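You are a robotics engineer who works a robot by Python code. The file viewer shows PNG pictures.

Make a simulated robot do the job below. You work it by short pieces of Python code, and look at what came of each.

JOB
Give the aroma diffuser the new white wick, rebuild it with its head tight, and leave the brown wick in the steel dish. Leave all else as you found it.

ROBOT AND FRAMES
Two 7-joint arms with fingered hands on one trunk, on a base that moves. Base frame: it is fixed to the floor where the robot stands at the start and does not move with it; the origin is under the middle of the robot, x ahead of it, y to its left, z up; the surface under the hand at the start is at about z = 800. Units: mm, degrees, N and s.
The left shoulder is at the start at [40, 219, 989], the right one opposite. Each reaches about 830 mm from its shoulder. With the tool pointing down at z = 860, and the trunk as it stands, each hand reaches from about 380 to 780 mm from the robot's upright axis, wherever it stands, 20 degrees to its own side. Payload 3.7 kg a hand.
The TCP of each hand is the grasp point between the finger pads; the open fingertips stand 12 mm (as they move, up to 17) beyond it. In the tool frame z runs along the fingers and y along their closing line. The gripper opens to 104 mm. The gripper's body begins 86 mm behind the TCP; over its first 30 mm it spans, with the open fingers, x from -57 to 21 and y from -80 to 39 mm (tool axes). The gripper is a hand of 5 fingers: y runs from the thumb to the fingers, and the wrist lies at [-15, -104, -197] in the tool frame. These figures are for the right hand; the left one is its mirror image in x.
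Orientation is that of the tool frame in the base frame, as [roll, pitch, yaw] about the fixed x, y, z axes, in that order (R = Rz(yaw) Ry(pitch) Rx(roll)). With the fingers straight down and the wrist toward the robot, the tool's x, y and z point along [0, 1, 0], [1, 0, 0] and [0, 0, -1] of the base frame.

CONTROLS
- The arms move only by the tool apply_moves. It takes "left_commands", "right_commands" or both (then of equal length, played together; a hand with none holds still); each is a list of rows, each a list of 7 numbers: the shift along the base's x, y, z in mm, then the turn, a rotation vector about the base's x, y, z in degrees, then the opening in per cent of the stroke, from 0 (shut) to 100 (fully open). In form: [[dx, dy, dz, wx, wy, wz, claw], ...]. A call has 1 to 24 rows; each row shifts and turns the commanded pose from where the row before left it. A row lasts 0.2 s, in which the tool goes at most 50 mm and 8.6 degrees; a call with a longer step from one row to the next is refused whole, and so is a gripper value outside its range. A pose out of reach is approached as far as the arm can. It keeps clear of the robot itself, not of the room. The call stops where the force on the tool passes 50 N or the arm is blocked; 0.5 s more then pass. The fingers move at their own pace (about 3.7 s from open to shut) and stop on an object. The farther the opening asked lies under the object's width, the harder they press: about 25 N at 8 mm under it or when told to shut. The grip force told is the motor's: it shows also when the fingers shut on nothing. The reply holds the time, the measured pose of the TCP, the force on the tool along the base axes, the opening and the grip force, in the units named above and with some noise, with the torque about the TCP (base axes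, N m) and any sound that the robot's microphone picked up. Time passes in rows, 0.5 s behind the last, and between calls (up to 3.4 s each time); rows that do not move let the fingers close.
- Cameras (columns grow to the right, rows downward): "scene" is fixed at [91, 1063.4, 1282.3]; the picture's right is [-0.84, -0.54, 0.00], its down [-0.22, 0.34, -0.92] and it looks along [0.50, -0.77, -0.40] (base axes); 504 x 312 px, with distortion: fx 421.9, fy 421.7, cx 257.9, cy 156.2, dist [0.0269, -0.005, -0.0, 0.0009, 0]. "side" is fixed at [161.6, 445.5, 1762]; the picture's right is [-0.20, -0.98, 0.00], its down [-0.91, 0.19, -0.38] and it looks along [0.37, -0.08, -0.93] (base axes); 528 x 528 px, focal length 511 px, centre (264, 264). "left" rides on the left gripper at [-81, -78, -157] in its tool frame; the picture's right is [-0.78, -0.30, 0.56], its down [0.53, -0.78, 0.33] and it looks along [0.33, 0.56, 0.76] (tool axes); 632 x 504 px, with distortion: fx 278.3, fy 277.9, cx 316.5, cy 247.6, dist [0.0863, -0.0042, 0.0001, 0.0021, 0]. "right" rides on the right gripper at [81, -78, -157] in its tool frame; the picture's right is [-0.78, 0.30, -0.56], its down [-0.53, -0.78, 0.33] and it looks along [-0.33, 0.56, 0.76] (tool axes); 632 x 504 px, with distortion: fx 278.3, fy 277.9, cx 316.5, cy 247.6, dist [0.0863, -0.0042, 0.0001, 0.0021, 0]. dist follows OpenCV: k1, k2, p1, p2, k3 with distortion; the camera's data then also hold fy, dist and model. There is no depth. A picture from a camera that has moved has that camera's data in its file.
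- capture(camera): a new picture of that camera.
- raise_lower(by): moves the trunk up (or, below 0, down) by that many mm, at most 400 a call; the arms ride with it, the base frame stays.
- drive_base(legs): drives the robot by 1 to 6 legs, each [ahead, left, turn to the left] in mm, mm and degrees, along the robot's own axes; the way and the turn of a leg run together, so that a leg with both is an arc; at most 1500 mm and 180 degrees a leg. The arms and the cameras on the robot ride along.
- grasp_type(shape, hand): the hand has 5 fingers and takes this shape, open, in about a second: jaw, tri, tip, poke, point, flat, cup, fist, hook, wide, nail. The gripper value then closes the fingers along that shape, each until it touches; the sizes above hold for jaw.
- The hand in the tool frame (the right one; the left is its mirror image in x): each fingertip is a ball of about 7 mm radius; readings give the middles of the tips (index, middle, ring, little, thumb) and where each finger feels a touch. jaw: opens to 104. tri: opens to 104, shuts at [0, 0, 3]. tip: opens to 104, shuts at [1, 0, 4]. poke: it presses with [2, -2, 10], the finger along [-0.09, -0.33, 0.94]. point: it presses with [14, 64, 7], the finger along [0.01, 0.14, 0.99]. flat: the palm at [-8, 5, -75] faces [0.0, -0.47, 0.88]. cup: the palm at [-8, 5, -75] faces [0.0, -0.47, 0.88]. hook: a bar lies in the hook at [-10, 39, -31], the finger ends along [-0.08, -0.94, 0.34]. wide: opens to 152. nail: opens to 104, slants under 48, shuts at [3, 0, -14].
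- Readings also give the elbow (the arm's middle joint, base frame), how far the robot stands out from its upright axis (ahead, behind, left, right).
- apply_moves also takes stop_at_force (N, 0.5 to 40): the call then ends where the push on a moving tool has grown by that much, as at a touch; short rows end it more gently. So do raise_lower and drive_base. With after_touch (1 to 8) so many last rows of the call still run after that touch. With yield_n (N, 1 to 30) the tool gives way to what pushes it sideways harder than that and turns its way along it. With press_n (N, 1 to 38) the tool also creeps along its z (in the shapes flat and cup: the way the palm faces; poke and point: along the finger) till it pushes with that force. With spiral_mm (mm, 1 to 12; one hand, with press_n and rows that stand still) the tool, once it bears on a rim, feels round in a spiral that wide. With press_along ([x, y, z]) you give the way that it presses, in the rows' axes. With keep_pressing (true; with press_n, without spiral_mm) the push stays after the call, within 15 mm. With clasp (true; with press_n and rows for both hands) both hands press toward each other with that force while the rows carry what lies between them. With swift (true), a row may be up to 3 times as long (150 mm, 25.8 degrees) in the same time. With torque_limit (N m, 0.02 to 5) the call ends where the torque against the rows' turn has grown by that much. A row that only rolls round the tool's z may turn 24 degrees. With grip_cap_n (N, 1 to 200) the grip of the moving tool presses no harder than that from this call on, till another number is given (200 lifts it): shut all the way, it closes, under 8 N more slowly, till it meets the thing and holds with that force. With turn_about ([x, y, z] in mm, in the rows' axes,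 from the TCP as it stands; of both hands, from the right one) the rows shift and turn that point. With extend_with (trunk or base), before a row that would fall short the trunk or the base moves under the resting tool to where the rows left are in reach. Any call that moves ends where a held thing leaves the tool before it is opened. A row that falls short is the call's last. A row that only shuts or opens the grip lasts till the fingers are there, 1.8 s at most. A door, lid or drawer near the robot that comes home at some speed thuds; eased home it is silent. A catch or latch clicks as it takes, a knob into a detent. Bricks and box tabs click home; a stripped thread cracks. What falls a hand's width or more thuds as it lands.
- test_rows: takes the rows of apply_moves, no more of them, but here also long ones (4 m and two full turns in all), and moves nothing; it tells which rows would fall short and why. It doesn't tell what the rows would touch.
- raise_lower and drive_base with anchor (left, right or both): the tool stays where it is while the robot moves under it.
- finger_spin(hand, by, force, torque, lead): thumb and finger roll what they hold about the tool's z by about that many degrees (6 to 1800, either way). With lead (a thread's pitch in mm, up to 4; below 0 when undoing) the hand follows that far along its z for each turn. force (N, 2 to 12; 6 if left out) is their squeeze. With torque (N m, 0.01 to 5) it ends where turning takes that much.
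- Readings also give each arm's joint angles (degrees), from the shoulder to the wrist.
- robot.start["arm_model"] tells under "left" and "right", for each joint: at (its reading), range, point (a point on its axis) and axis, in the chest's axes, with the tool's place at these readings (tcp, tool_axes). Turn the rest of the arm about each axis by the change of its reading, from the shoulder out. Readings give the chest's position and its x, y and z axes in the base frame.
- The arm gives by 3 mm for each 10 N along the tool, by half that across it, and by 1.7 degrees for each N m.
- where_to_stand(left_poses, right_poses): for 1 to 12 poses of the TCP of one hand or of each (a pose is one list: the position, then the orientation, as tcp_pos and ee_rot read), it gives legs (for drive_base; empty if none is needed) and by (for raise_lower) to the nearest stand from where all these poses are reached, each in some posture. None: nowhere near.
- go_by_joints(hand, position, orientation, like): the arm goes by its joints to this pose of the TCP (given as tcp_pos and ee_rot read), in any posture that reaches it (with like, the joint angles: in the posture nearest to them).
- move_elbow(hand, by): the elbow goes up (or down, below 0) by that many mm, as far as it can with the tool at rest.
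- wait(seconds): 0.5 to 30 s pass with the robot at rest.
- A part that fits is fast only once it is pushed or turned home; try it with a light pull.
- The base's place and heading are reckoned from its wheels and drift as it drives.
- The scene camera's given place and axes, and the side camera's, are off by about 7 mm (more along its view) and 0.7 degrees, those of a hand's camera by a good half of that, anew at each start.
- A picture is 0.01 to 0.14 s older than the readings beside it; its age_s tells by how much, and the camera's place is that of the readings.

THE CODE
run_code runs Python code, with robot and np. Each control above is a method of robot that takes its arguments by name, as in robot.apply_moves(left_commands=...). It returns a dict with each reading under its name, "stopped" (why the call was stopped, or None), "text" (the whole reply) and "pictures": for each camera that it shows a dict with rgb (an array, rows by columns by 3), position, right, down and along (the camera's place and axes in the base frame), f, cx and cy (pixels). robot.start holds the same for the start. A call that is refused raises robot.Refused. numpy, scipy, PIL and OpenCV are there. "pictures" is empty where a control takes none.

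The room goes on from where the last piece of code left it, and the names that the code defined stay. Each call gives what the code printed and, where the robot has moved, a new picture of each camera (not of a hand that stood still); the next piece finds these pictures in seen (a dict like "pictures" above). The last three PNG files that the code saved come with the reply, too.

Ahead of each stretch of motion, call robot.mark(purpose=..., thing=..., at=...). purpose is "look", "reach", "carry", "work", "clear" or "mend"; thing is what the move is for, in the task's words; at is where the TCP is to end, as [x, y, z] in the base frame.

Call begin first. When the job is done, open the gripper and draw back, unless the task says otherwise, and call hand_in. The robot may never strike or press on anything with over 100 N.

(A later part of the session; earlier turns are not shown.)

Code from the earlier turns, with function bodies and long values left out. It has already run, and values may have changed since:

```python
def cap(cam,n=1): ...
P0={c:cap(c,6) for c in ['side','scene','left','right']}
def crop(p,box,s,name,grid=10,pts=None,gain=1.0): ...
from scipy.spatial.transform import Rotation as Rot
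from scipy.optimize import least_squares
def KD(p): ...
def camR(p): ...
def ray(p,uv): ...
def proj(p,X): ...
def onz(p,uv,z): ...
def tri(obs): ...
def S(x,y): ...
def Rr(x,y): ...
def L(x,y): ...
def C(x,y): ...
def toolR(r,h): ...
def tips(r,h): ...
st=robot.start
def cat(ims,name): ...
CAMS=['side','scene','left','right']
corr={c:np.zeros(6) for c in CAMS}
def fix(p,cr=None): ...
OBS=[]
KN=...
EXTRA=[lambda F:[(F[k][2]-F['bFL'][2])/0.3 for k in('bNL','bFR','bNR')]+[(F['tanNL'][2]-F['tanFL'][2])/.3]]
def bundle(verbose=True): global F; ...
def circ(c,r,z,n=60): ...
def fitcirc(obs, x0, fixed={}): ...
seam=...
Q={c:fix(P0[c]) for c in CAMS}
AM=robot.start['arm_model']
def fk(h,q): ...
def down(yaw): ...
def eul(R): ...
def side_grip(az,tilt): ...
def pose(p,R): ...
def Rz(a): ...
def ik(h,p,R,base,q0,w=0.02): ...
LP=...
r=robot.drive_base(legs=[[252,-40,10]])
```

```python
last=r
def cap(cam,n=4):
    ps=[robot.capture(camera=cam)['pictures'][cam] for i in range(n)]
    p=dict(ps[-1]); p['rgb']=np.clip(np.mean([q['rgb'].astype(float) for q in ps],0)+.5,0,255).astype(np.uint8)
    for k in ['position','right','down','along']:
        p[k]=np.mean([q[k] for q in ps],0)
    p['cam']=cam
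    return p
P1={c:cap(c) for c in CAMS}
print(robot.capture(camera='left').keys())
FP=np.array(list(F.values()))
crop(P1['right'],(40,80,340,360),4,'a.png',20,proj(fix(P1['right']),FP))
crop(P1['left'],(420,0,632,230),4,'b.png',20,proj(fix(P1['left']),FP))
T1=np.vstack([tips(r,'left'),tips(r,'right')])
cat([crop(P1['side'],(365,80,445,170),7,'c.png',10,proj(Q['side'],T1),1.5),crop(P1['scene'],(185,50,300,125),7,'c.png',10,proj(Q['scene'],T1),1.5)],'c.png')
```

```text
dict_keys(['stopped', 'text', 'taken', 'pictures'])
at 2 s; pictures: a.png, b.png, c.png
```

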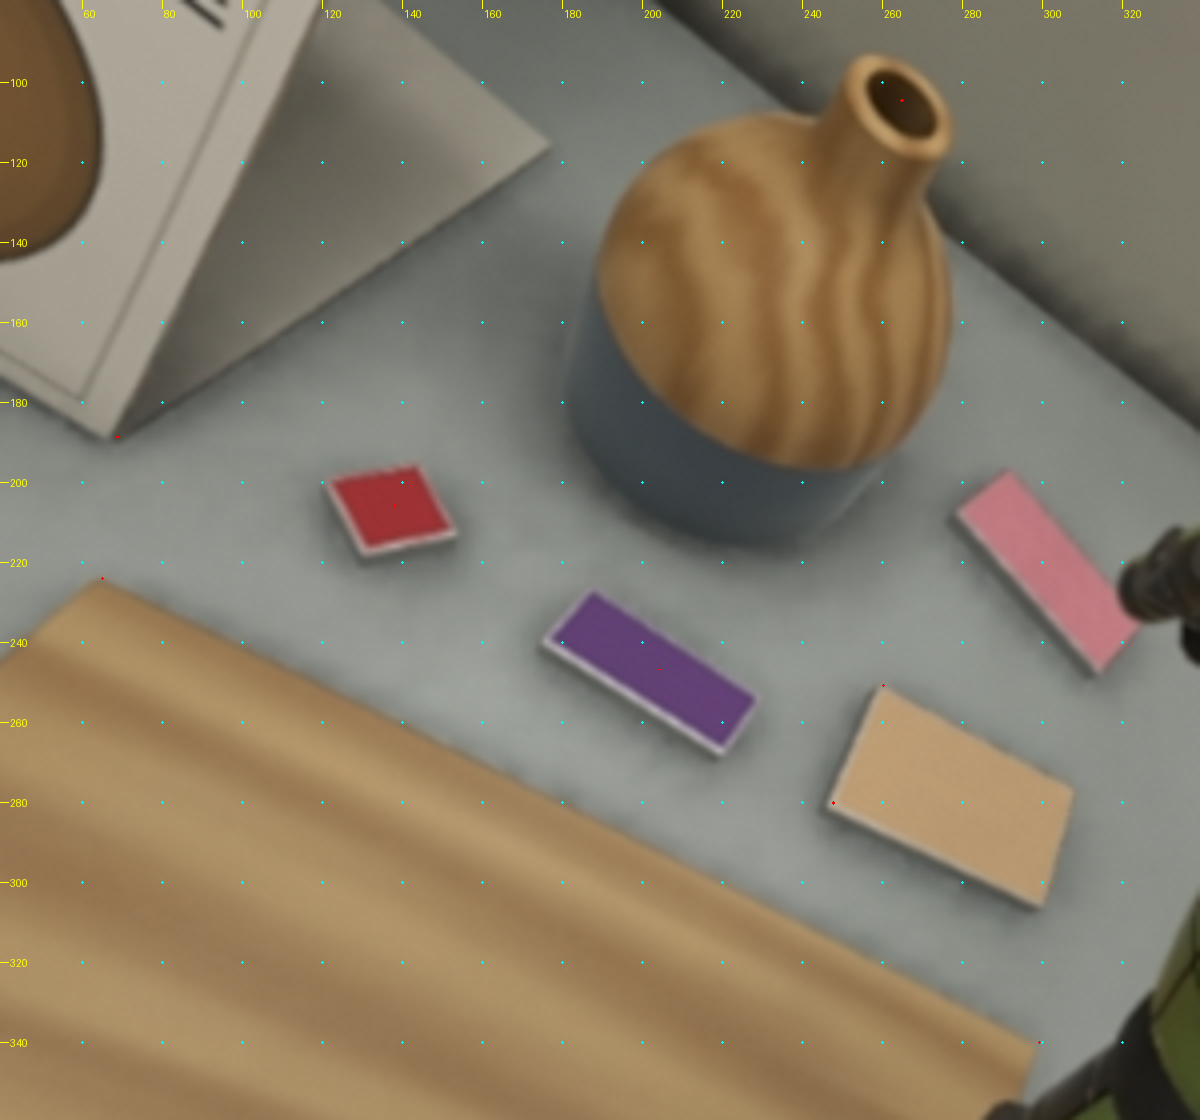

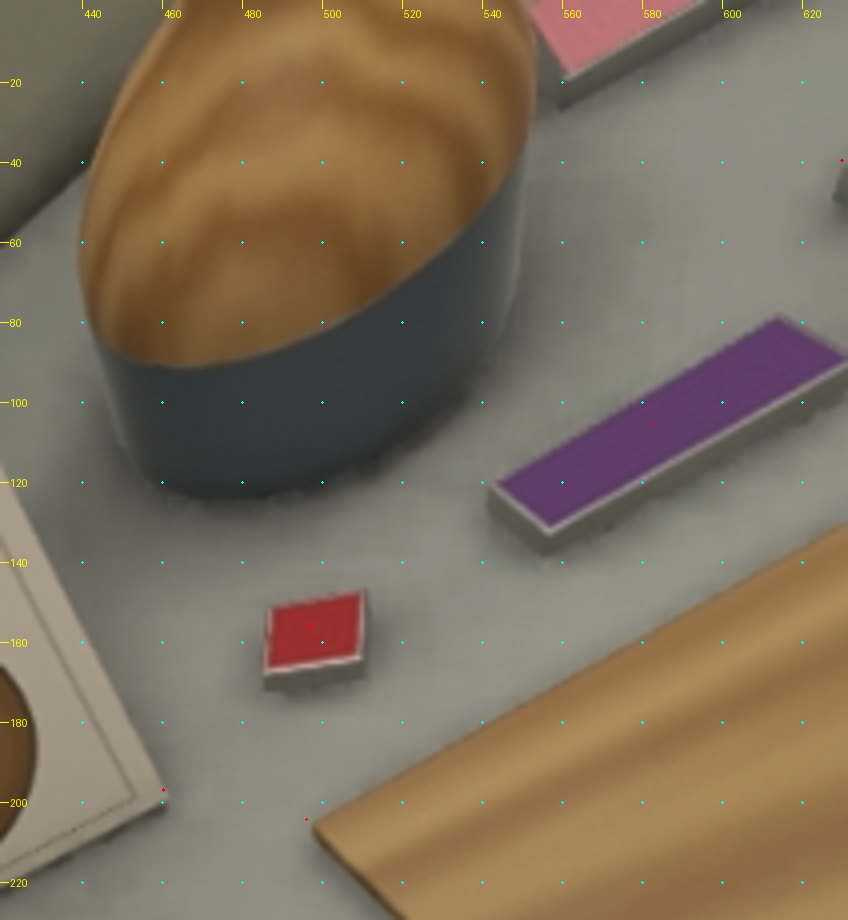

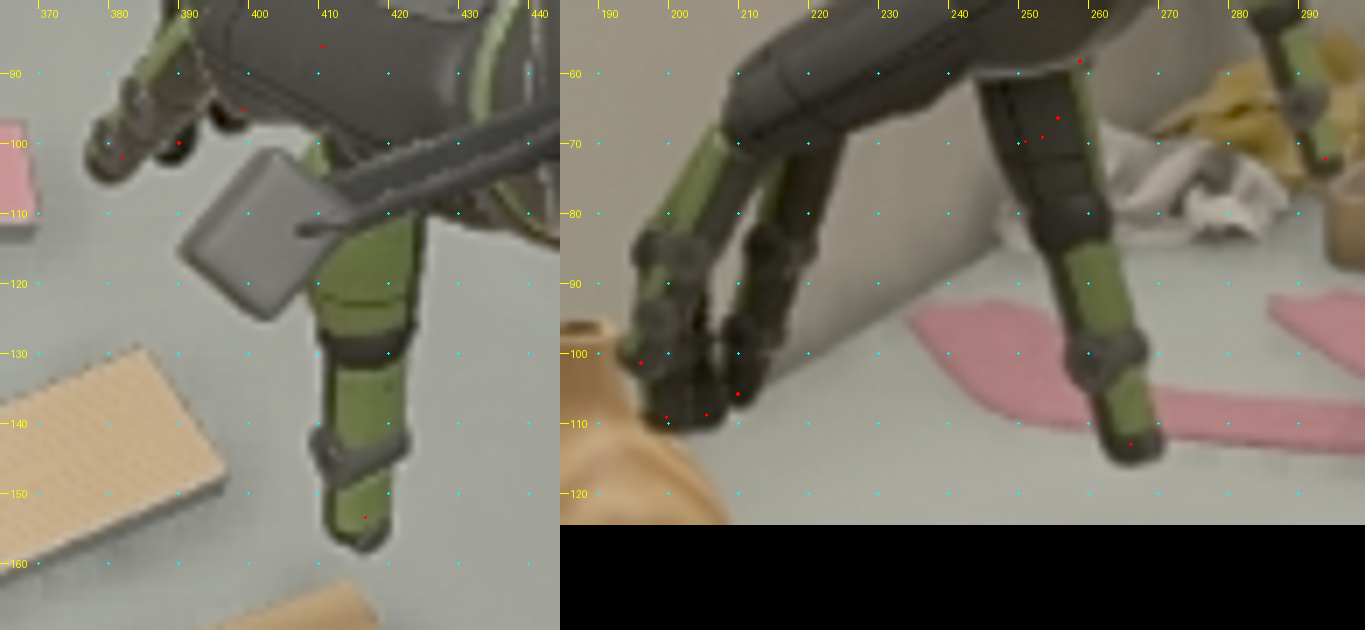

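```python
drift=np.zeros(3)
for c in CAMS: P0[c]['ep0']=True
def dr(X,d): return Rz(d[2])@(np.array(X)-[250,-20,0])+[250+d[0],-20+d[1],0]
def fix(p,cr=None,d=None):
    cr=corr[p['cam']] if cr is None else cr
    d=drift if d is None else d
    R=camR(p); q=dict(p); pos=np.array(p['position'])+R@cr[:3]
    R2=R@Rot.from_rotvec(cr[3:],degrees=True).as_matrix()
    if p.get('ep0') or p['cam'] in('side','scene'):
        pos=dr(pos,d); R2=Rz(d[2])@R2
    q['position']=pos; q['right'],q['down'],q['along']=R2.T; return q
KN=[k+(True,) for k in KN]
KN+=[(P1['side'],T1[5],(380.3,101.8),.8,False),(P1['side'],T1[6],(389,99.5),.8,False),(P1['side'],T1[7],(397.5,94.5),.8,False),(P1['side'],T1[9],(415.7,153.8),.8,False),
(P1['scene'],T1[0],(210,104.5),.8,False),(P1['scene'],T1[4],(266,111.8),.8,False),(P1['scene'],T1[9],(293.3,71.3),.8,False)]
def add(p,box,s,d,sig=0.6):
    for n,(x,y) in d.items(): OBS.append((p,n,np.array([box[0]+x/s-.5,box[1]+y/s-.5]),sig))
add(P1['right'],(40,80),4,dict(neck=(901,105),red=(391,508),purple=(653,670),tanNL=(829,804),tanFL=(881,686),bFL=(99,578),bFR=(1037,1045),card=(108,440)))
add(P1['left'],(420,0),4,dict(red=(316,631),purple=(667,425),bFL=(312,825),card=(170,798)))
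def bundle(verbose=True):
    global F,drift
    names=sorted({o[1] for o in OBS})
    X0=[tri([(fix(o[0]),o[2]) for o in OBS if o[1]==n])[0] for n in names]
    def res(x):
        cr={c:x[6*i:6*i+6] for i,c in enumerate(CAMS)}; d=x[24:27]
        F={n:x[27+3*i:30+3*i] for i,n in enumerate(names)}
        r=[]; cache={}
        def fx(p):
            if id(p) not in cache: cache[id(p)]=fix(p,cr[p['cam']],d)
            return cache[id(p)]
        for p,n,uv,s in OBS: r+=list((proj(fx(p),F[n])[0]-uv)/s)
        for p,X,uv,s,e0 in KN: r+=list((proj(fx(p),dr(X,d) if e0 else X)[0]-uv)/s)
        for c in CAMS:
            k=1 if c in('side','scene') else .55
            r+=list(cr[c]/(k*np.array([4.5,4.5,7,.45,.45,.45])))
        r+=list(d/[4,4,.4])
        for e in EXTRA: r+=list(e(F))
        return np.array(r)
    s=least_squares(res,np.concatenate([corr[c] for c in CAMS]+[drift]+X0),loss='soft_l1',f_scale=2)
    cov=np.linalg.inv(s.jac.T@s.jac); sd=np.sqrt(np.diag(cov))
    for i,c in enumerate(CAMS):
        corr[c]=s.x[6*i:6*i+6]
        if verbose: print(c,corr[c])
    drift=s.x[24:27]
    F={n:s.x[27+3*i:30+3*i] for i,n in enumerate(names)}
    if verbose:
        print('drift',drift)
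        for i,n in enumerate(names): print(n,F[n],sd[27+3*i:30+3*i])
        r=res(s.x); print('rms',np.sqrt(np.mean(r[:2*len(OBS)]**2)),'known',r[2*len(OBS):2*len(OBS)+2*len(KN)])
        for i,o in enumerate(OBS):
            if np.abs(r[2*i:2*i+2]).max()>2.2: print('  out',i,o[0]['cam'],o[1],r[2*i:2*i+2])
bundle()
seam+=[(P1['right'],(40+x/4-.5,80+y/4-.5)) for x,y in [(612,325),(670,405),(750,457),(820,470),(875,460)]]+[(P1['left'],(420+x/4-.5,y/4-.5)) for x,y in [(115,352),(190,368),(320,328),(430,260),(505,185)]]
print('seam',fitcirc(seam,[836,248,875,53]))
base=(248.6,-17.6,9.7,989)
q0=np.array(r['left_joint angles'])
q1,e,pts=ik('left',[790,245,1040],down(-15),base,np.array([110,30,-88,70,100,-76,9.])); print(q1,e)
for s in np.linspace(0,1,9):
    t,R,pts=fk('left',q0+(q1-q0)*s); B=np.array([base[0],base[1],base[3]]); print((Rz(base[2])@t+B).round(),(Rz(base[2])@R[:,2]).round(2),(Rz(base[2])@pts[3]+B).round(),(Rz(base[2])@(t+R@[-81,-78,-157])+B).round())
print('right cam',P1['right']['position'])
```

```text
side [-0.96 -3.19 -3.36 -0.16 -0.36  0.06]
scene [ 2.43  4.6  -0.84 -0.06  0.13  0.47]
left [ 2.28 -3.11  8.26  0.02 -0.25  0.04]
right [ 0.31  0.86  1.12 -0.24  0.06  0.13]
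drift [-2.37 -0.5   0.03]
bFL [656.83 314.8  807.66] [1.1 0.8 1.8]
bFR [712.77   0.87 807.65] [1.49 1.44 1.83]
bNL [422.09 272.93 807.64] [0.91 1.21 1.8 ]
bNR [477.45 -41.47 807.68] [1.4  1.74 1.83]
card [689.73 344.94 804.33] [1.22 0.84 1.97]
neck [835.6  247.03 976.44] [1.68 0.72 1.54]
purple [730.55 196.77 813.63] [1.39 0.83 1.99]
red [720.34 287.24 812.57] [1.25 0.75 1.86]
sock [487.77 184.32 831.93] [0.92 1.07 1.73]
tanFL [785.3  132.94 810.91] [1.73 1.05 2.16]
tanNL [733.83 120.71 810.98] [1.51 1.04 2.16]
wicktop [477.58 243.07 894.98] [0.9  1.01 1.4 ]
rms 0.5871970615066301 known [ 0.06  0.49 -0.67 -0.62  0.77  0.15  0.6  -1.1  -0.26  0.29  0.58 -0.3  -1.59  0.01 -0.54  0.28 -0.21  0.2   0.57  0.07 -0.56 -0.68  1.19 -0.43  0.38 -0.11
  1.25  0.09  0.21 -1.37 -0.66  0.94 -0.85  0.68  0.02  0.8 ]
seam (array([838.03, 246.93, 870.13,  58.18]), array([-0.1, -0.4, -0.1,  0.4,  0.6,  0.3,  0.2, -0.1,  0.2,  0.5, -0.2,  0.1,  0.2,  0.2, -0.1, -0.2,  0.5,  0.5, -0.1,  0.3,  0.3, -0.2, -0.7,  0.2, -0.4,
       -1.3]))
[117.22  36.01 -87.3   73.44  96.73 -78.11  15.77] 0.0019508610825558022
[ 523.  456. 1055.] [-0.  0. -1.] [ 164.  485. 1108.] [ 460.  362. 1211.]
[ 537.  479. 1028.] [ 0.07 -0.17 -0.98] [ 173.  504. 1056.] [ 465.  413. 1195.]
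[ 568.  481. 1001.] [ 0.1  -0.32 -0.94] [ 202.  516. 1013.] [ 488.  442. 1172.]
[611. 462. 980.] [ 0.09 -0.42 -0.9 ] [246. 521. 985.] [ 527.  446. 1153.]
[659. 425. 971.] [ 0.05 -0.46 -0.89] [299. 517. 975.] [ 574.  424. 1145.]
[704. 377. 975.] [-0.   -0.44 -0.9 ] [353. 504. 986.] [ 620.  379. 1148.]
[741. 325. 988.] [-0.04 -0.35 -0.93] [ 401.  482. 1016.] [ 657.  319. 1162.]
[ 770.  279. 1009.] [-0.04 -0.2  -0.98] [ 438.  450. 1061.] [ 681.  252. 1179.]
[ 790.  245. 1040.] [-0. -0. -1.] [ 457.  411. 1114.] [ 694.  187. 1197.]
right cam [ 562.8  179.7 1198.3]
at 2 s; pictures: none, as the robot has not moved
```

```python
from scipy.interpolate import PchipInterpolator
from scipy.spatial.transform import Slerp
grip={'left':100.,'right':100.}
def cur(h): return np.array(last[h+'_tcp_pos'],float),toolR(last,h)
def dense(h,wps,start=None):
    p0,R0=cur(h) if start is None else start
    Ps=[p0];Rs=[R0];G=[grip[h]]
    for w in wps:
        Ps.append(np.array(w[0],float)); Rs.append(Rs[-1] if w[1] is None else w[1]); G.append(G[-1] if len(w)<3 or w[2] is None else w[2])
    Rs=Rot.from_matrix(np.array(Rs)); s=[0]
    for i in range(1,len(Ps)):
        s.append(s[-1]+max(np.linalg.norm(Ps[i]-Ps[i-1]),np.degrees((Rs[i]*Rs[i-1].inv()).magnitude())*5.5,1e-3))
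    s=np.array(s); return s,PchipInterpolator(s,np.array(Ps)),Slerp(s,Rs),G
def mkrows(h,wps,n=None,step=35,start=None,ease=True):
    s,fp,fr,G=dense(h,wps,start)
    n0=n; n=n or int(min(24,max(2,np.ceil(s[-1]/step)+1)))
    while True:
        w=np.ones(n)
        if ease and n>3: w[0]=.5; w[-1]=.4
        if ease and n>7: w[-2]=.75
        u=np.clip(np.r_[0,np.cumsum(w)]/w.sum()*s[-1],0,s[-1])
        P_=fp(u);R_=fr(u)
        rows=[list(P_[i+1]-P_[i])+list((R_[i+1]*R_[i].inv()).as_rotvec(degrees=True))+[G[min(len(G)-1,int(np.searchsorted(s,u[i+1]-1e-6)))]] for i in range(n)]
        a=np.array(rows)
        if np.linalg.norm(a[:,:3],axis=1).max()<49.5 and np.linalg.norm(a[:,3:6],axis=1).max()<8.5: break
        n+=1
        if n0 or n>24: raise ValueError('too long')
    return a.tolist()
def show(r,hs=('left','right')):
    print('t',r['clock'],'stopped',r['stopped'],{k:v for k,v in r.items() if k not in robot.start and not k.startswith(('left_','right_'))})
    for h in hs: print(h,{k[len(h)+1:]:(np.round(v,2).tolist() if isinstance(v,np.ndarray) else v) for k,v in r.items() if k.startswith(h+'_')})
    print('chest',r['chest position'])
def run(left=None,right=None,quiet=False,**kw):
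    global last
    a={}
    if left is not None: a['left_commands']=[[float(x) for x in w] for w in left]
    if right is not None: a['right_commands']=[[float(x) for x in w] for w in right]
    r=robot.apply_moves(**a,**kw); last=r
    if left is not None: grip['left']=left[-1][6]
    if right is not None: grip['right']=right[-1][6]
    if not quiet: show(r,[h for h,v in(('left',left),('right',right)) if v is not None])
    return r
RH=side_grip(90,25)
rr=mkrows('right',[([790,85,985],side_grip(94,45)),([837,140,908],RH)],n=14)
lr=mkrows('left',[([680,300,1050],down(-8)),([810,247,1030],down(-15))],n=14)
print(robot.test_rows(right_commands=rr)['text'])
print(robot.test_rows(left_commands=lr,right_commands=rr)['text'])
z=[0,0,0,0,0,0,100]
print(robot.test_rows(left_commands=lr+[[26,0,-65,0,0,0,100],[0,0,80,0,0,0,100],[-220,-20,0,0,0,-20,100],[0,0,-140,0,0,0,100],[0,0,110,0,0,0,100],[-77,-180,-100,0,0,-25,100],[-60,196,80,0,0,-15,100],[0,0,-110,0,0,0,100]],right_commands=rr+[z]*8)['text'])
```

```text
every row is in reach
right fingertips at the last pose, as now bent (base frame): [[893.0, 145.0, 913.0], [894.0, 138.0, 898.0], [894.0, 128.0, 884.0], [892.0, 104.0, 878.0], [776.0, 141.0, 908.0]]
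every row is in reach
left fingertips at the last pose, as now bent (base frame): [[863.0, 224.0, 1030.0], [869.0, 240.0, 1029.0], [874.0, 256.0, 1033.0], [875.0, 271.0, 1052.0], [752.0, 260.0, 1031.0]]
right fingertips at the last pose, as now bent (base frame): [[893.0, 145.0, 913.0], [894.0, 138.0, 898.0], [894.0, 128.0, 884.0], [892.0, 104.0, 878.0], [776.0, 141.0, 908.0]]
left hand would fall short: row 16 (row 16: joint 1, 2 at its end (1 is at the shoulder); short by 70.0 mm and 0.0 degrees; another posture of the arm reaches the last pose; with extend_with the robot looks for a place from which the rows are in reach)
left fingertips at the last pose, as now bent (base frame): [[487.0, 183.0, 885.0], [504.0, 186.0, 884.0], [521.0, 190.0, 888.0], [534.0, 197.0, 907.0], [463.0, 297.0, 886.0]]
right fingertips at the last pose, as now bent (base frame): [[893.0, 145.0, 913.0], [894.0, 138.0, 898.0], [894.0, 128.0, 884.0], [892.0, 104.0, 878.0], [776.0, 141.0, 908.0]]
at 2 s; pictures: scene, side
```

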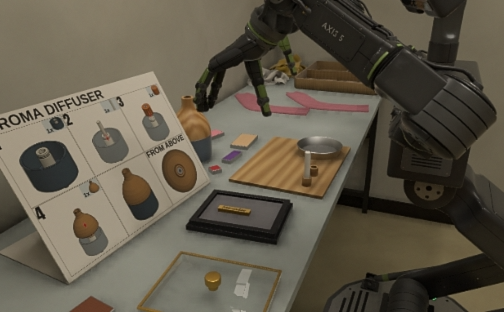

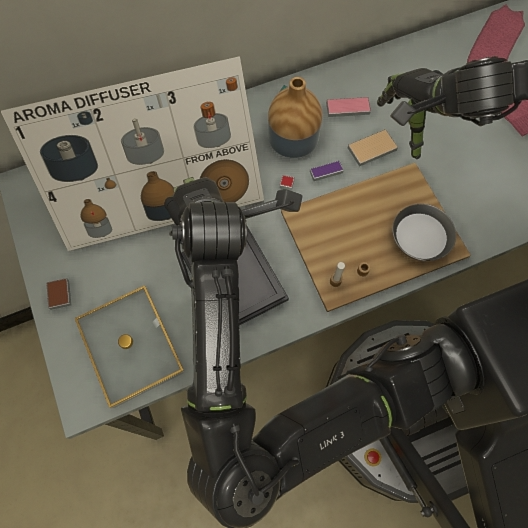

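```python
robot.mark(purpose='reach',thing='aroma diffuser tank',at=[837,140,908])
last=robot.grasp_type(shape='wide',hand='right')
rr=mkrows('right',[([790,85,985],side_grip(94,45)),([837,140,908],RH)])
r=run(right=rr)
```

```text
t 6.8 stopped None {"right joints allow a turn about the tool's z of": [120.0, -120.0]}
right {'tcp_pos': [836.8, 140.1, 909.4], 'ee_rot': [179.9, -65.1, 90.1], 'force': [1.1, -0.6, -0.1], 'moment': [-0.02, 0.01, 0.02], 'width': 151.1, 'finger_force': 0.0, 'shape': 'wide', 'fingertips': [[5.7, 82.6, -13.5], [-11.1, 82.9, -13.4], [-28.4, 83.9, -16.4], [-44.8, 76.6, -35.5], [-0.3, -83.2, -14.8]], 'joint angles': [76.6, 28.9, -73.1, 93.8, -136.2, 37.1, -68.9], 'elbow': [623.3, -315.0, 925.7]}
chest [248.5, -17.6, 988.4]
at 7 s; pictures: scene, right, side
```

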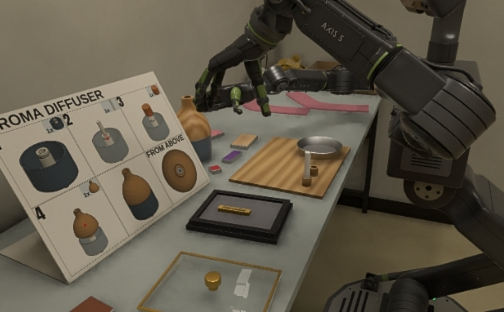

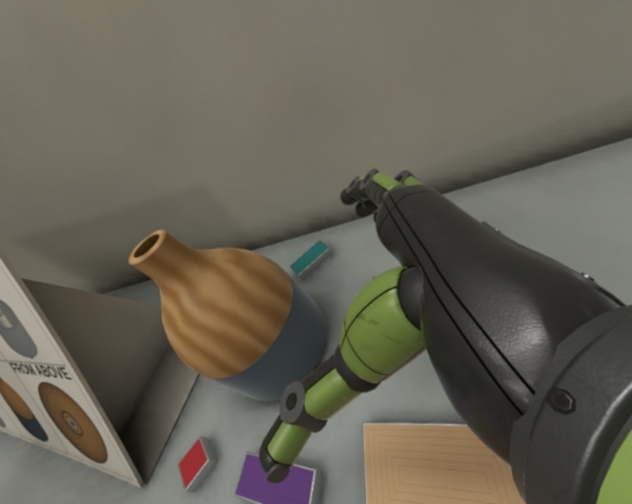

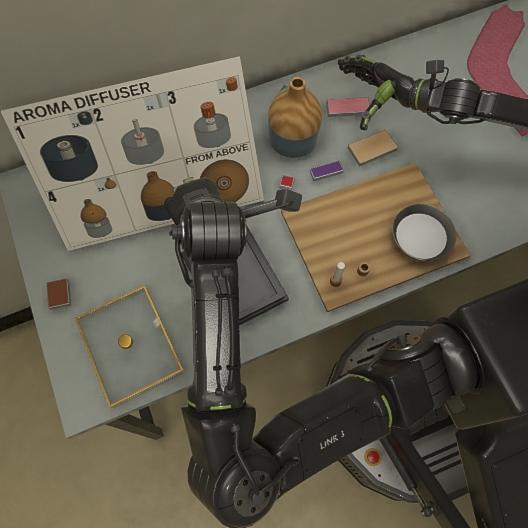

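```python
P2=cap('right')
FP=np.array(list(F.values()))
crop(P2,(110,210,410,504),4,'a.png',20,proj(fix(P2),FP),1.3)
cA,cB,cC=np.array([690,345,804.]),np.array([837,356,1065.]),np.array([654,761,804.])
CARD=np.array([cA+(cB-cA)*a+(cC-cA)*b for a in np.linspace(0,1,31) for b in np.linspace(0,1,42)])
HP=np.array([[-6,59,3],[11,59,4],[28,60,0],[43,57,-19],[0,-60,2],[50,45,-50],[-15,45,-60],[0,68,-20],[40,68,-20],[50,0,-90]])
def cardd(p,R): 
    X=p+HP@R.T; return np.min(np.linalg.norm(X[:,None]-CARD[None],axis=2))-8
B=np.array([base[0],base[1],base[3]])
q0=np.array(last['left_joint angles'])
for tgt in ([810,247,1030],[780,235,1050],[750,235,1060]):
    q1,e,pts=ik('left',tgt,down(-15),base,np.array([110,40,-80,80,100,-76,9.])); print(tgt,q1,e)
    o=[]
    for s in np.linspace(0,1,13):
        t,R,pts=fk('left',q0+(q1-q0)*s); p=Rz(base[2])@t+B; o.append((round(cardd(p,Rz(base[2])@R)),round(p[2])))
    print(o)
```

```text
[810, 247, 1030] [113.5   33.52 -83.98  68.78  93.78 -78.41  13.34] 0.0023452633427824454
[(199, 1055), (183, 1038), (158, 1019), (128, 999), (93, 983), (58, 970), (24, 964), (-2, 963), (-1, 968), (1, 977), (10, 990), (36, 1008), (72, 1030)]
[780, 235, 1050] [116.33  35.76 -83.07  75.2   94.6  -81.27  18.08] 0.001570629740967296
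[(199, 1055), (185, 1039), (163, 1021), (135, 1004), (103, 990), (72, 981), (42, 977), (18, 979), (-1, 986), (-2, 997), (14, 1012), (47, 1029), (83, 1050)]
[750, 235, 1060] [118.17  39.31 -82.04  81.62  95.6  -83.47  21.41] 0.002049484493764846
[(199, 1055), (187, 1039), (167, 1023), (142, 1007), (114, 995), (86, 988), (61, 987), (39, 990), (23, 998), (14, 1010), (32, 1024), (61, 1041), (89, 1060)]
at 7 s; pictures: a.png
```

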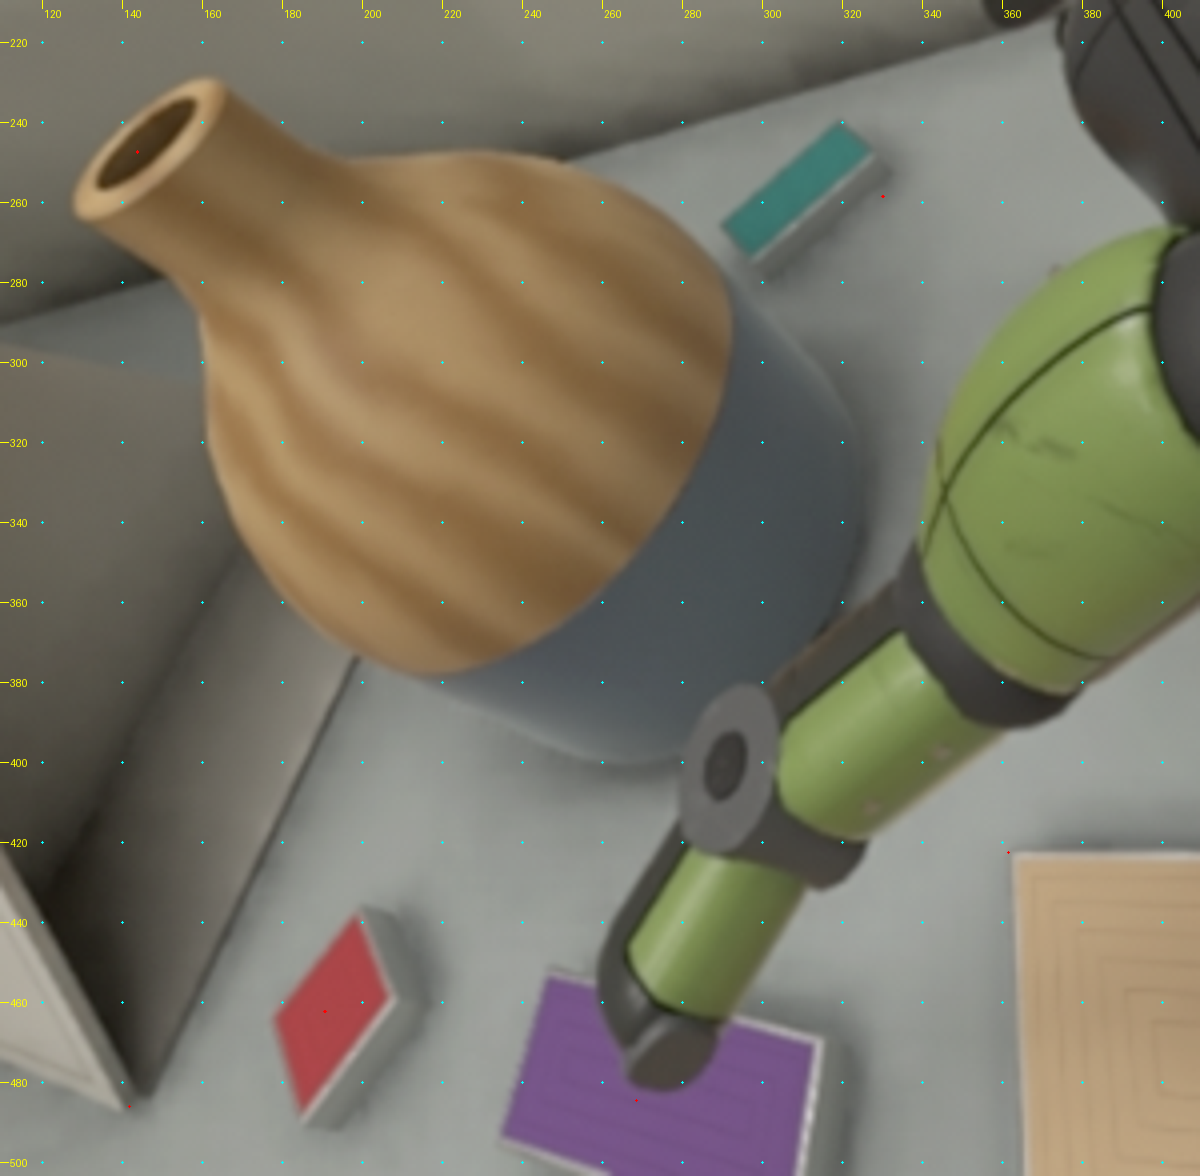

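```python
add(P2,(110,210),4,dict(neck=(146,143),red=(331,1012),tanFL=(1012,852),card=(126,1110)),0.8)
bundle()
seam+=[(P2,(110+x/4-.5,210+y/4-.5)) for x,y in [(732,330),(703,440),(632,555),(545,638),(470,670)]]
print('seam',fitcirc(seam,[836,248,875,53]))
for tgt in ([660,280,1060],[640,300,1055],[660,250,1060]):
    q1,e,pts=ik('left',tgt,down(-10),base,np.array([105,55,-70,100,100,-76,20.])); print(tgt,q1,e,pts[3])
    o=[]
    for s in np.linspace(0,1,13):
        t,R,pts=fk('left',q0+(q1-q0)*s); p=Rz(base[2])@t+B; o.append((round(cardd(p,Rz(base[2])@R)),round(p[2])))
    print(o)
```

```text
side [-0.82 -2.44 -3.8  -0.11 -0.38  0.03]
scene [ 2.81  4.37 -2.31 -0.09  0.07  0.44]
left [ 2.32 -3.24  8.26 -0.01 -0.25  0.01]
right [ 0.42  1.32  1.89 -0.16  0.07  0.12]
drift [-2.61 -0.73  0.04]
bFL [657.4  314.62 806.73] [0.89 0.76 1.14]
bFR [713.67   0.33 806.72] [1.29 1.17 1.17]
bNL [422.28 272.43 806.71] [0.86 1.12 1.16]
bNR [477.98 -42.26 806.76] [1.31 1.54 1.18]
card [689.92 344.7  804.06] [0.84 0.77 1.04]
neck [837.31 246.78 975.51] [0.79 0.71 0.68]
purple [731.26 196.48 812.86] [1.13 0.75 1.36]
red [721.19 287.04 811.4 ] [0.81 0.72 0.94]
sock [488.08 183.77 831.14] [0.89 1.   1.28]
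tanFL [786.06 132.62 810.19] [0.85 0.7  1.15]
tanNL [734.56 120.33 810.26] [1.06 0.82 1.17]
wicktop [477.83 242.59 894.22] [0.85 0.92 1.  ]
rms 0.6122996648488394 known [ 0.03  0.66 -0.73 -0.53  0.9   0.08  0.55 -1.13 -0.08  0.23  0.45 -0.57 -1.68 -0.21 -0.56  0.11 -0.28  0.23  0.51  0.08 -0.63 -0.68  1.11 -0.27  0.29  0.06
  1.16  0.27  0.05 -1.28 -0.52  0.83 -0.87  0.6   0.16  0.71]
seam (array([837.8 , 247.  , 870.25,  58.09]), array([-0. , -0.3,  0. ,  0.5,  0.7,  0.4,  0.2, -0.2, -0.1,  0.4, -0.3, -0. ,  0.1, -0. , -0.3, -0.3,  0.8,  0.6, -0.1,  0.2,  0.1, -0.3, -0.7,  0.2, -0.3,
       -1.2, -0.4,  0.8,  0.5, -0.7, -0.1]))
[660, 280, 1060] [116.43  54.08 -72.19 100.12  94.99 -92.86  30.05] 0.0024300790006856142 [ 384.92  474.88 1085.88]
[(199, 1055), (193, 1042), (182, 1028), (168, 1017), (151, 1007), (133, 1002), (117, 1001), (103, 1004), (93, 1011), (87, 1020), (85, 1032), (88, 1045), (100, 1060)]
[640, 300, 1055] [115.83  58.87 -70.73 103.14  96.27 -93.71  28.49] 0.0022562772255434326 [ 364.03  487.62 1075.18]
[(199, 1055), (195, 1043), (186, 1030), (174, 1019), (159, 1010), (144, 1005), (129, 1003), (117, 1005), (108, 1010), (102, 1019), (100, 1029), (101, 1041), (107, 1055)]
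[660, 250, 1060] [117.28  50.91 -72.84 101.87  94.77 -92.56  34.98] 0.0029651397246252126 [ 397.25  465.23 1094.41]
[(199, 1055), (192, 1041), (180, 1027), (164, 1015), (146, 1006), (128, 1001), (112, 1001), (99, 1004), (90, 1012), (85, 1022), (86, 1033), (98, 1046), (116, 1060)]
at 7 s; pictures: none, as the robot has not moved
```

```python
D=np.array([837.5,246.9])
robot.mark(purpose='reach',thing='diffuser cover',at=[837.5,246.9,966])
last=robot.grasp_type(shape='tri',hand='left')
last=robot.go_by_joints(hand='left',position=[660,270,1060],orientation=[float(v) for v in eul(down(-10))],like=[117,53,-73,101,95,-92,31])
show(last,['left'])
P3=cap('left')
lr=mkrows('left',[([800,248,1040],down(-15),55),([D[0],D[1],1000],down(-15),55)])
t=robot.test_rows(left_commands=lr)['text']; print(t)
if last['stopped'] is None and t.startswith('every'): r=run(left=lr)
```

```text
t 12.2 stopped None {}
left {'tcp_pos': [660.6, 270.8, 1059.8], 'ee_rot': [180.0, -0.2, 79.9], 'force': [0.2, 0.6, 0.3], 'moment': [0.01, -0.01, 0.02], 'width': 102.0, 'finger_force': 0.0, 'shape': 'tri', 'fingertips': [[-9.3, 58.4, 3.3], [9.4, 58.8, 4.3], [24.9, -6.5, -54.9], [36.3, -9.7, -62.0], [0.6, -60.3, 2.9]], 'joint angles': [115.3, 52.2, -69.9, 100.7, 93.9, -94.4, 32.1], 'elbow': [393.9, 469.9, 1086.3]}
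chest [248.8, -17.8, 988.5]
every row is in reach
left fingertips at the last pose, as now bent (base frame): [[891.0, 222.0, 997.0], [896.0, 240.0, 996.0], [837.0, 272.0, 1055.0], [838.0, 283.0, 1062.0], [779.0, 262.0, 998.0]]
t 14.1 stopped None {"left joints allow a turn about the tool's z of": [50.0, -100.0]}
left {'tcp_pos': [833.0, 244.5, 998.0], 'ee_rot': [179.9, 0.0, 75.4], 'force': [0.3, -0.3, -0.2], 'moment': [0.01, -0.01, -0.04], 'width': 58.0, 'finger_force': 0.1, 'shape': 'tri', 'fingertips': [[-8.8, 35.4, 4.6], [7.9, 36.1, 3.3], [24.9, -6.5, -54.9], [35.9, -8.8, -61.3], [-0.9, -36.1, 2.2]], 'joint angles': [105.0, 30.7, -74.7, 66.3, 84.9, -79.8, 12.4], 'elbow': [493.1, 396.1, 1068.8]}
chest [249.7, -16.9, 989.1]
at 14 s; pictures: scene, left, side
```

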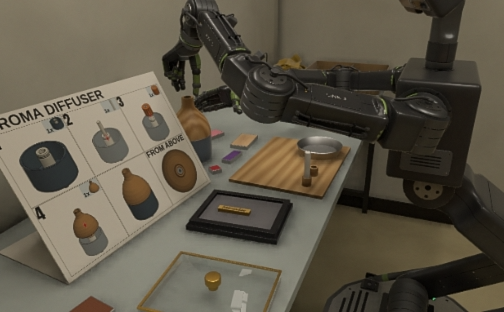

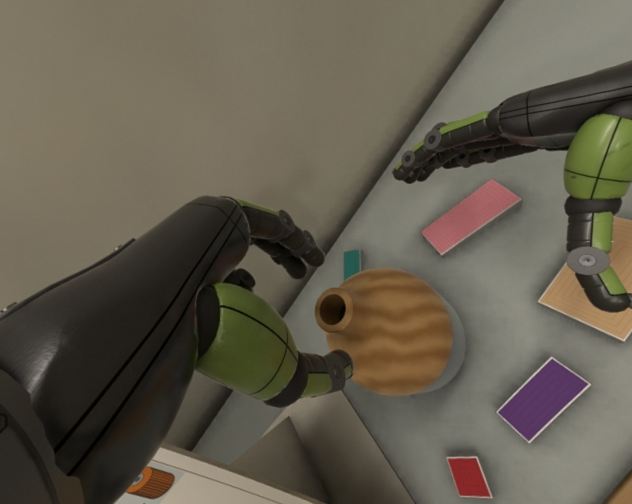

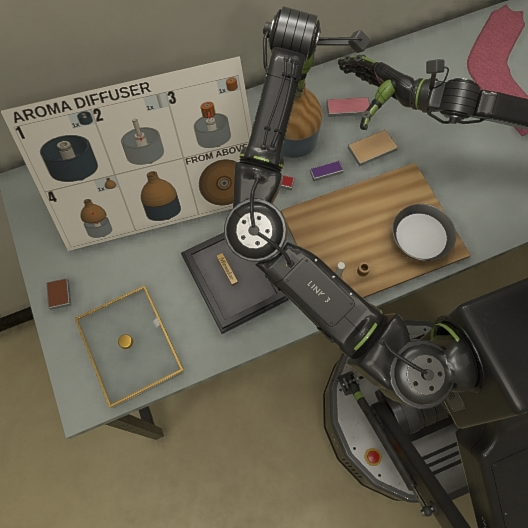

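```python
P4=cap('left'); P4r=cap('right')
CAMOFF={h:toolR(st,h).T@(P0[h]['position']-np.array(st[h+'_tcp_pos'])) for h in('left','right')}
CAMROT={h:toolR(st,h).T@camR(P0[h]) for h in('left','right')}
def tcp_from(p):
    h=p['cam']; R=camR(p)@CAMROT[h].T; return p['position']-R@CAMOFF[h],R
print(CAMOFF,tcp_from(P4)[0],tcp_from(P3)[0],tcp_from(P4r)[0],last['right_tcp_pos'])
FP=np.array(list(F.values()))
T4=np.vstack([tips(last,'left'),tips(last,'right')])
crop(P4,(280,160,632,504),3.5,'a.png',20,proj(fix(P4),np.vstack([FP,T4,circ(D,15.7,975.5)])),1.3)
crop(P4r,(20,140,260,340),5,'b.png',20,proj(fix(P4r),np.vstack([FP,T4,circ(D,15.7,975.5)])),1.3)
crop(P3,(280,60,632,440),3,'c.png',20,proj(fix(P3),FP),1.3)
```

```text
{'left': array([ -80.3 ,  -77.97, -156.76]), 'right': array([  79.03,  -79.47, -157.3 ])} [833.34 245.06 997.94] [ 660.25  270.97 1061.27] [837.55 139.6  910.28] [837.0, 139.6, 909.6]
at 14 s; pictures: a.png, b.png, c.png
```

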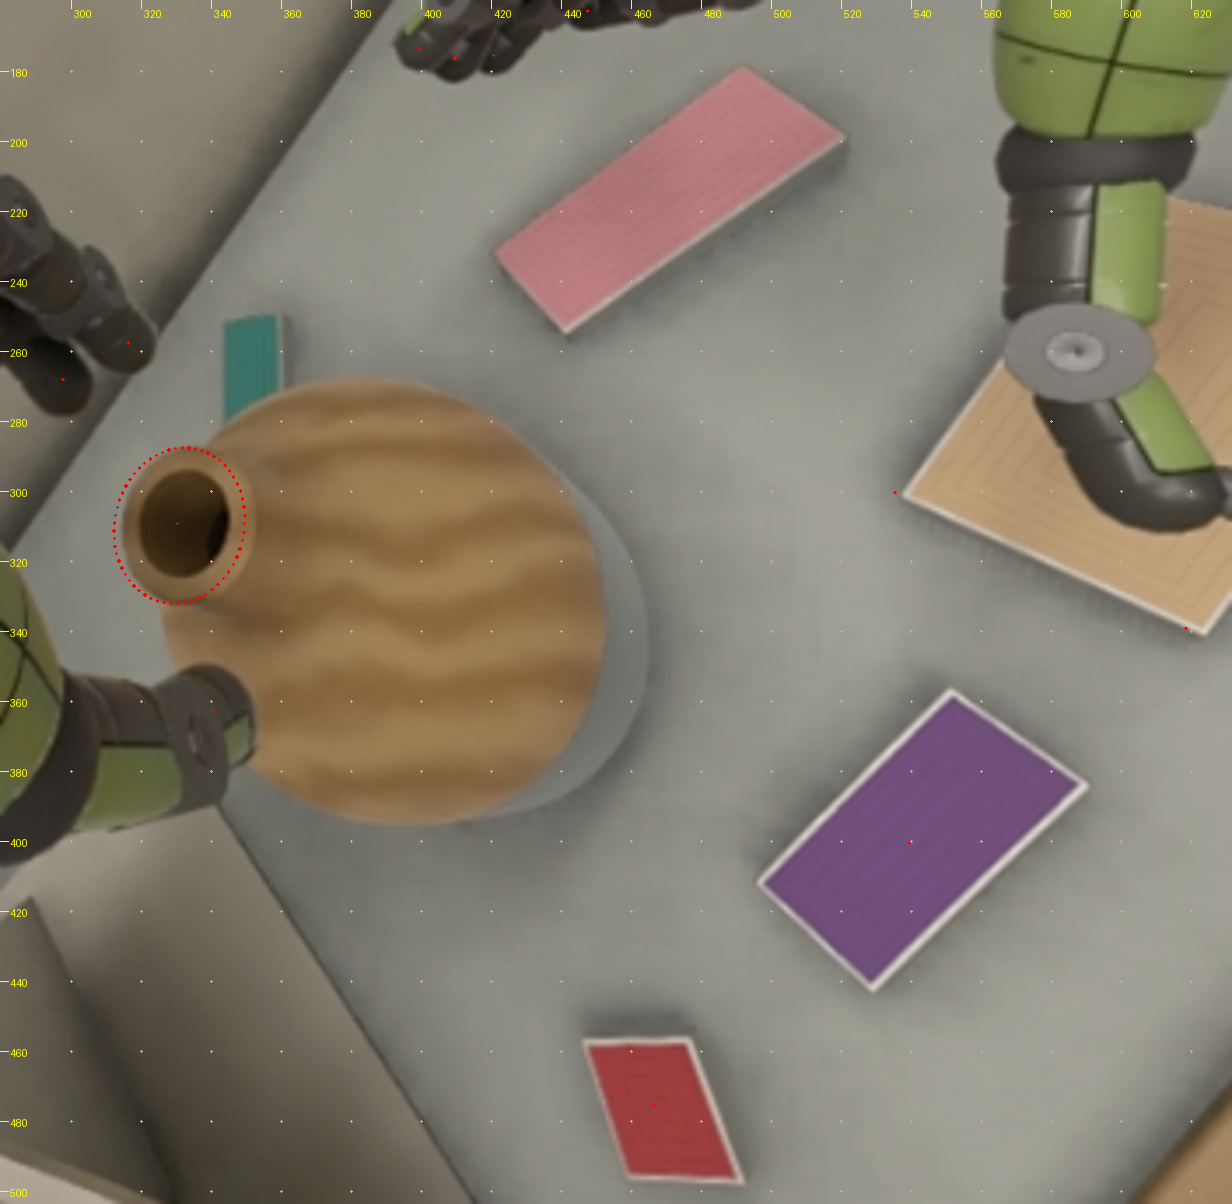

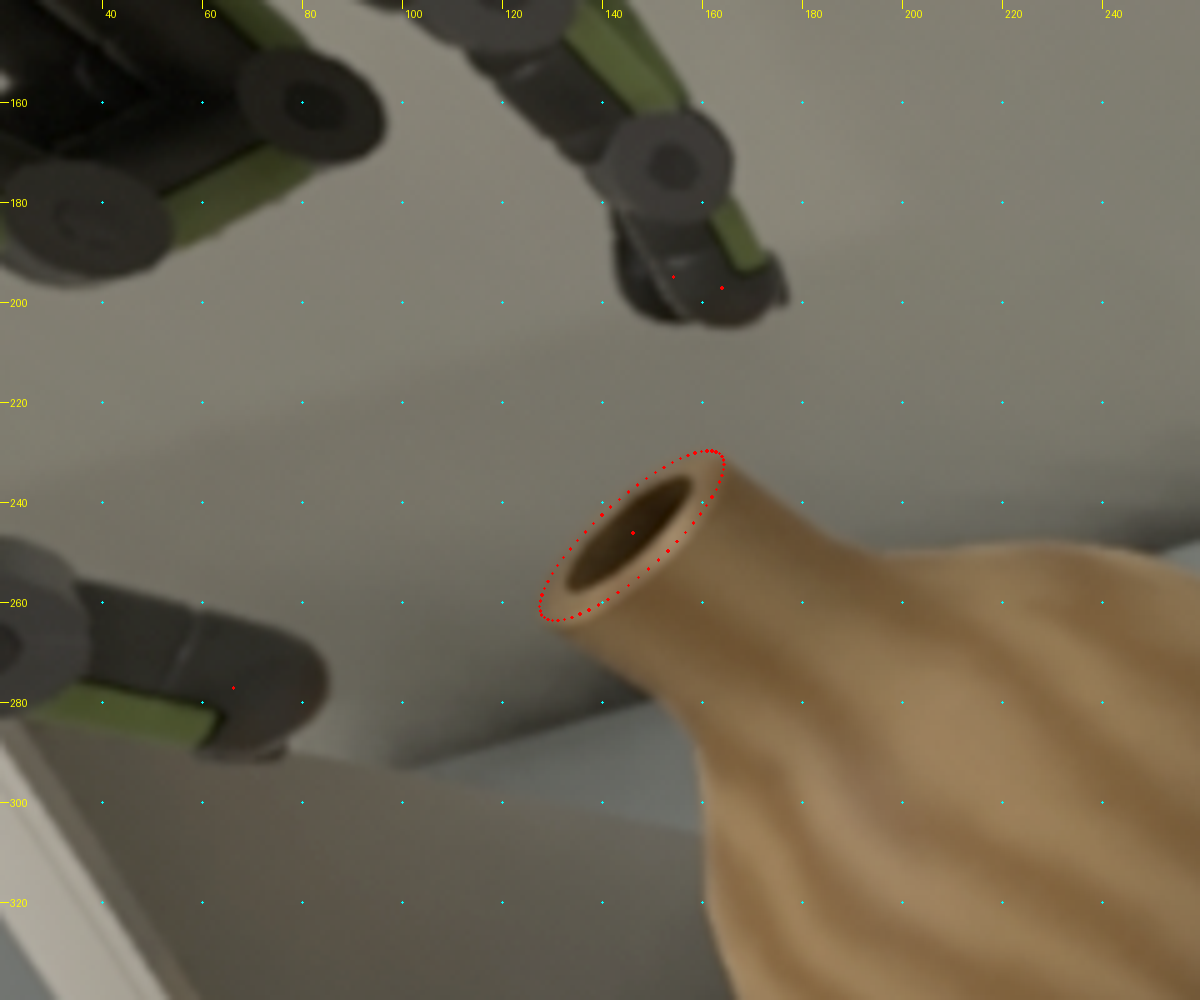

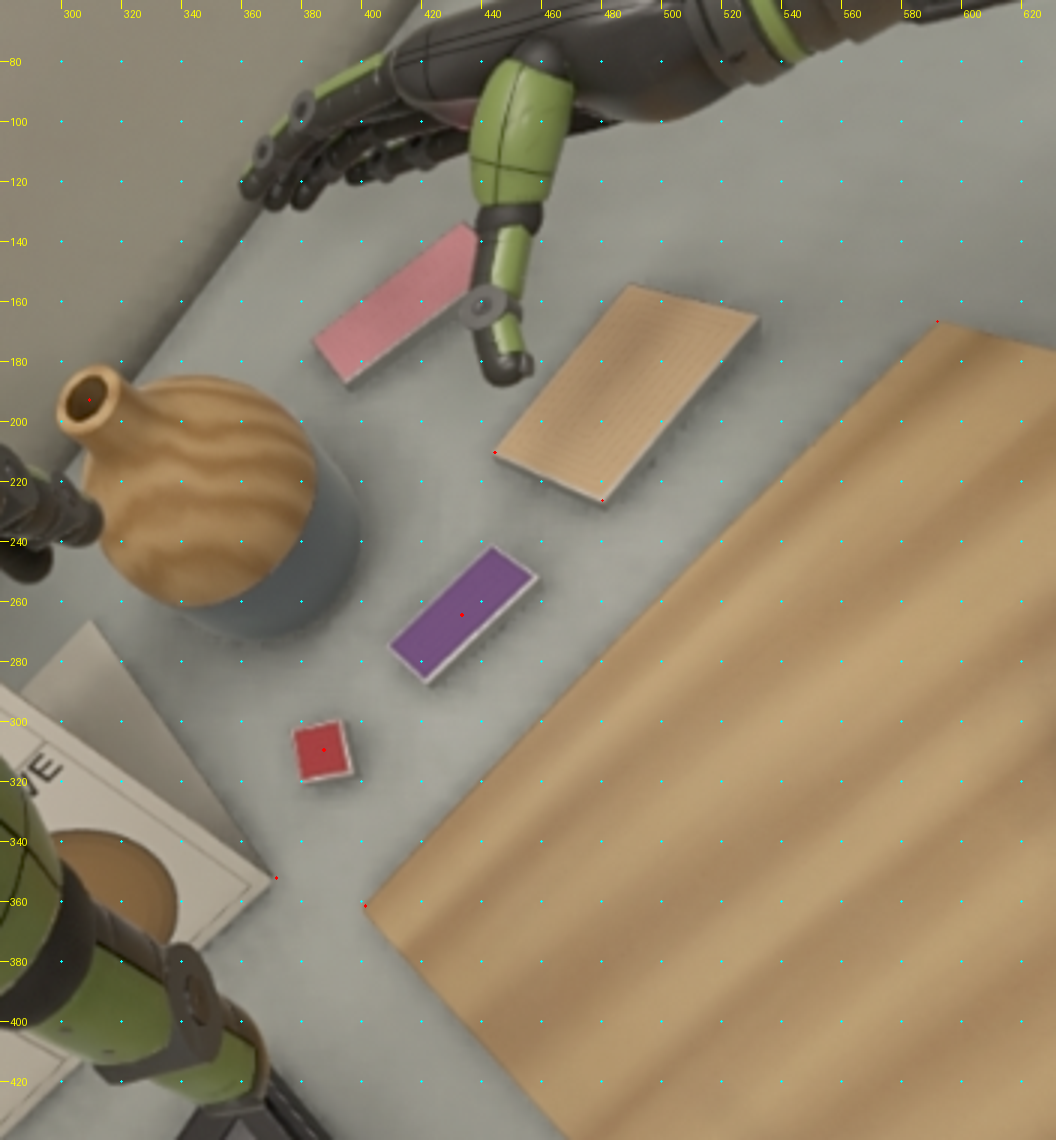

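```python
CAMOFF={'left':np.array([-80.7,-78,-157.]),'right':np.array([80.7,-78,-157.])}
add(P4,(280,160),3.5,dict(neck=(185,523),red=(661,1109),purple=(920,843),tanFL=(903,495),tanNL=(1204,634)),0.9)
add(P3,(280,60),3,dict(neck=(87,399),red=(322,751),purple=(462,616),tanFL=(494,455),tanNL=(603,503),bFR=(940,320),bFL=(363,906),card=(275,880)),0.6)
bundle(False); print(F['neck'],F['wicktop'],corr)
D=(F['neck'][:2]+[837.8,247])/2; print(D)
lr=mkrows('left',[([D[0],D[1],990],down(-15)),([D[0],D[1],967],down(-15))],n=4)
r=run(left=lr,stop_at_force=5)
```

```text
[837.03 246.06 975.87] [478.35 243.06 894.33] {'side': array([-2.47, -2.88, -2.28, -0.1 , -0.24,  0.14]), 'scene': array([ 2.27,  4.88,  0.39, -0.03,  0.14,  0.52]), 'left': array([ 1.03, -2.47,  9.95,  0.2 ,  0.04, -0.  ]), 'right': array([-0.17,  1.16,  1.68, -0.25,  0.2 ,  0.2 ])}
[837.42 246.53]
t 15.8 stopped None {"left joints allow a turn about the tool's z of": [50.0, -100.0]}
left {'tcp_pos': [841.2, 246.9, 969.1], 'ee_rot': [-180.0, 0.2, 74.7], 'force': [-0.1, -0.2, -0.8], 'moment': [0.0, -0.01, -0.02], 'width': 58.0, 'finger_force': 0.2, 'shape': 'tri', 'fingertips': [[-8.8, 35.4, 4.6], [7.9, 36.1, 3.3], [24.9, -6.5, -54.9], [35.9, -8.8, -61.3], [-0.9, -36.1, 2.2]], 'joint angles': [101.7, 31.3, -74.9, 67.2, 83.7, -77.1, 11.9], 'elbow': [496.1, 394.4, 1049.6]}
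chest [249.8, -16.8, 989.1]
at 16 s; pictures: scene, left, side
```

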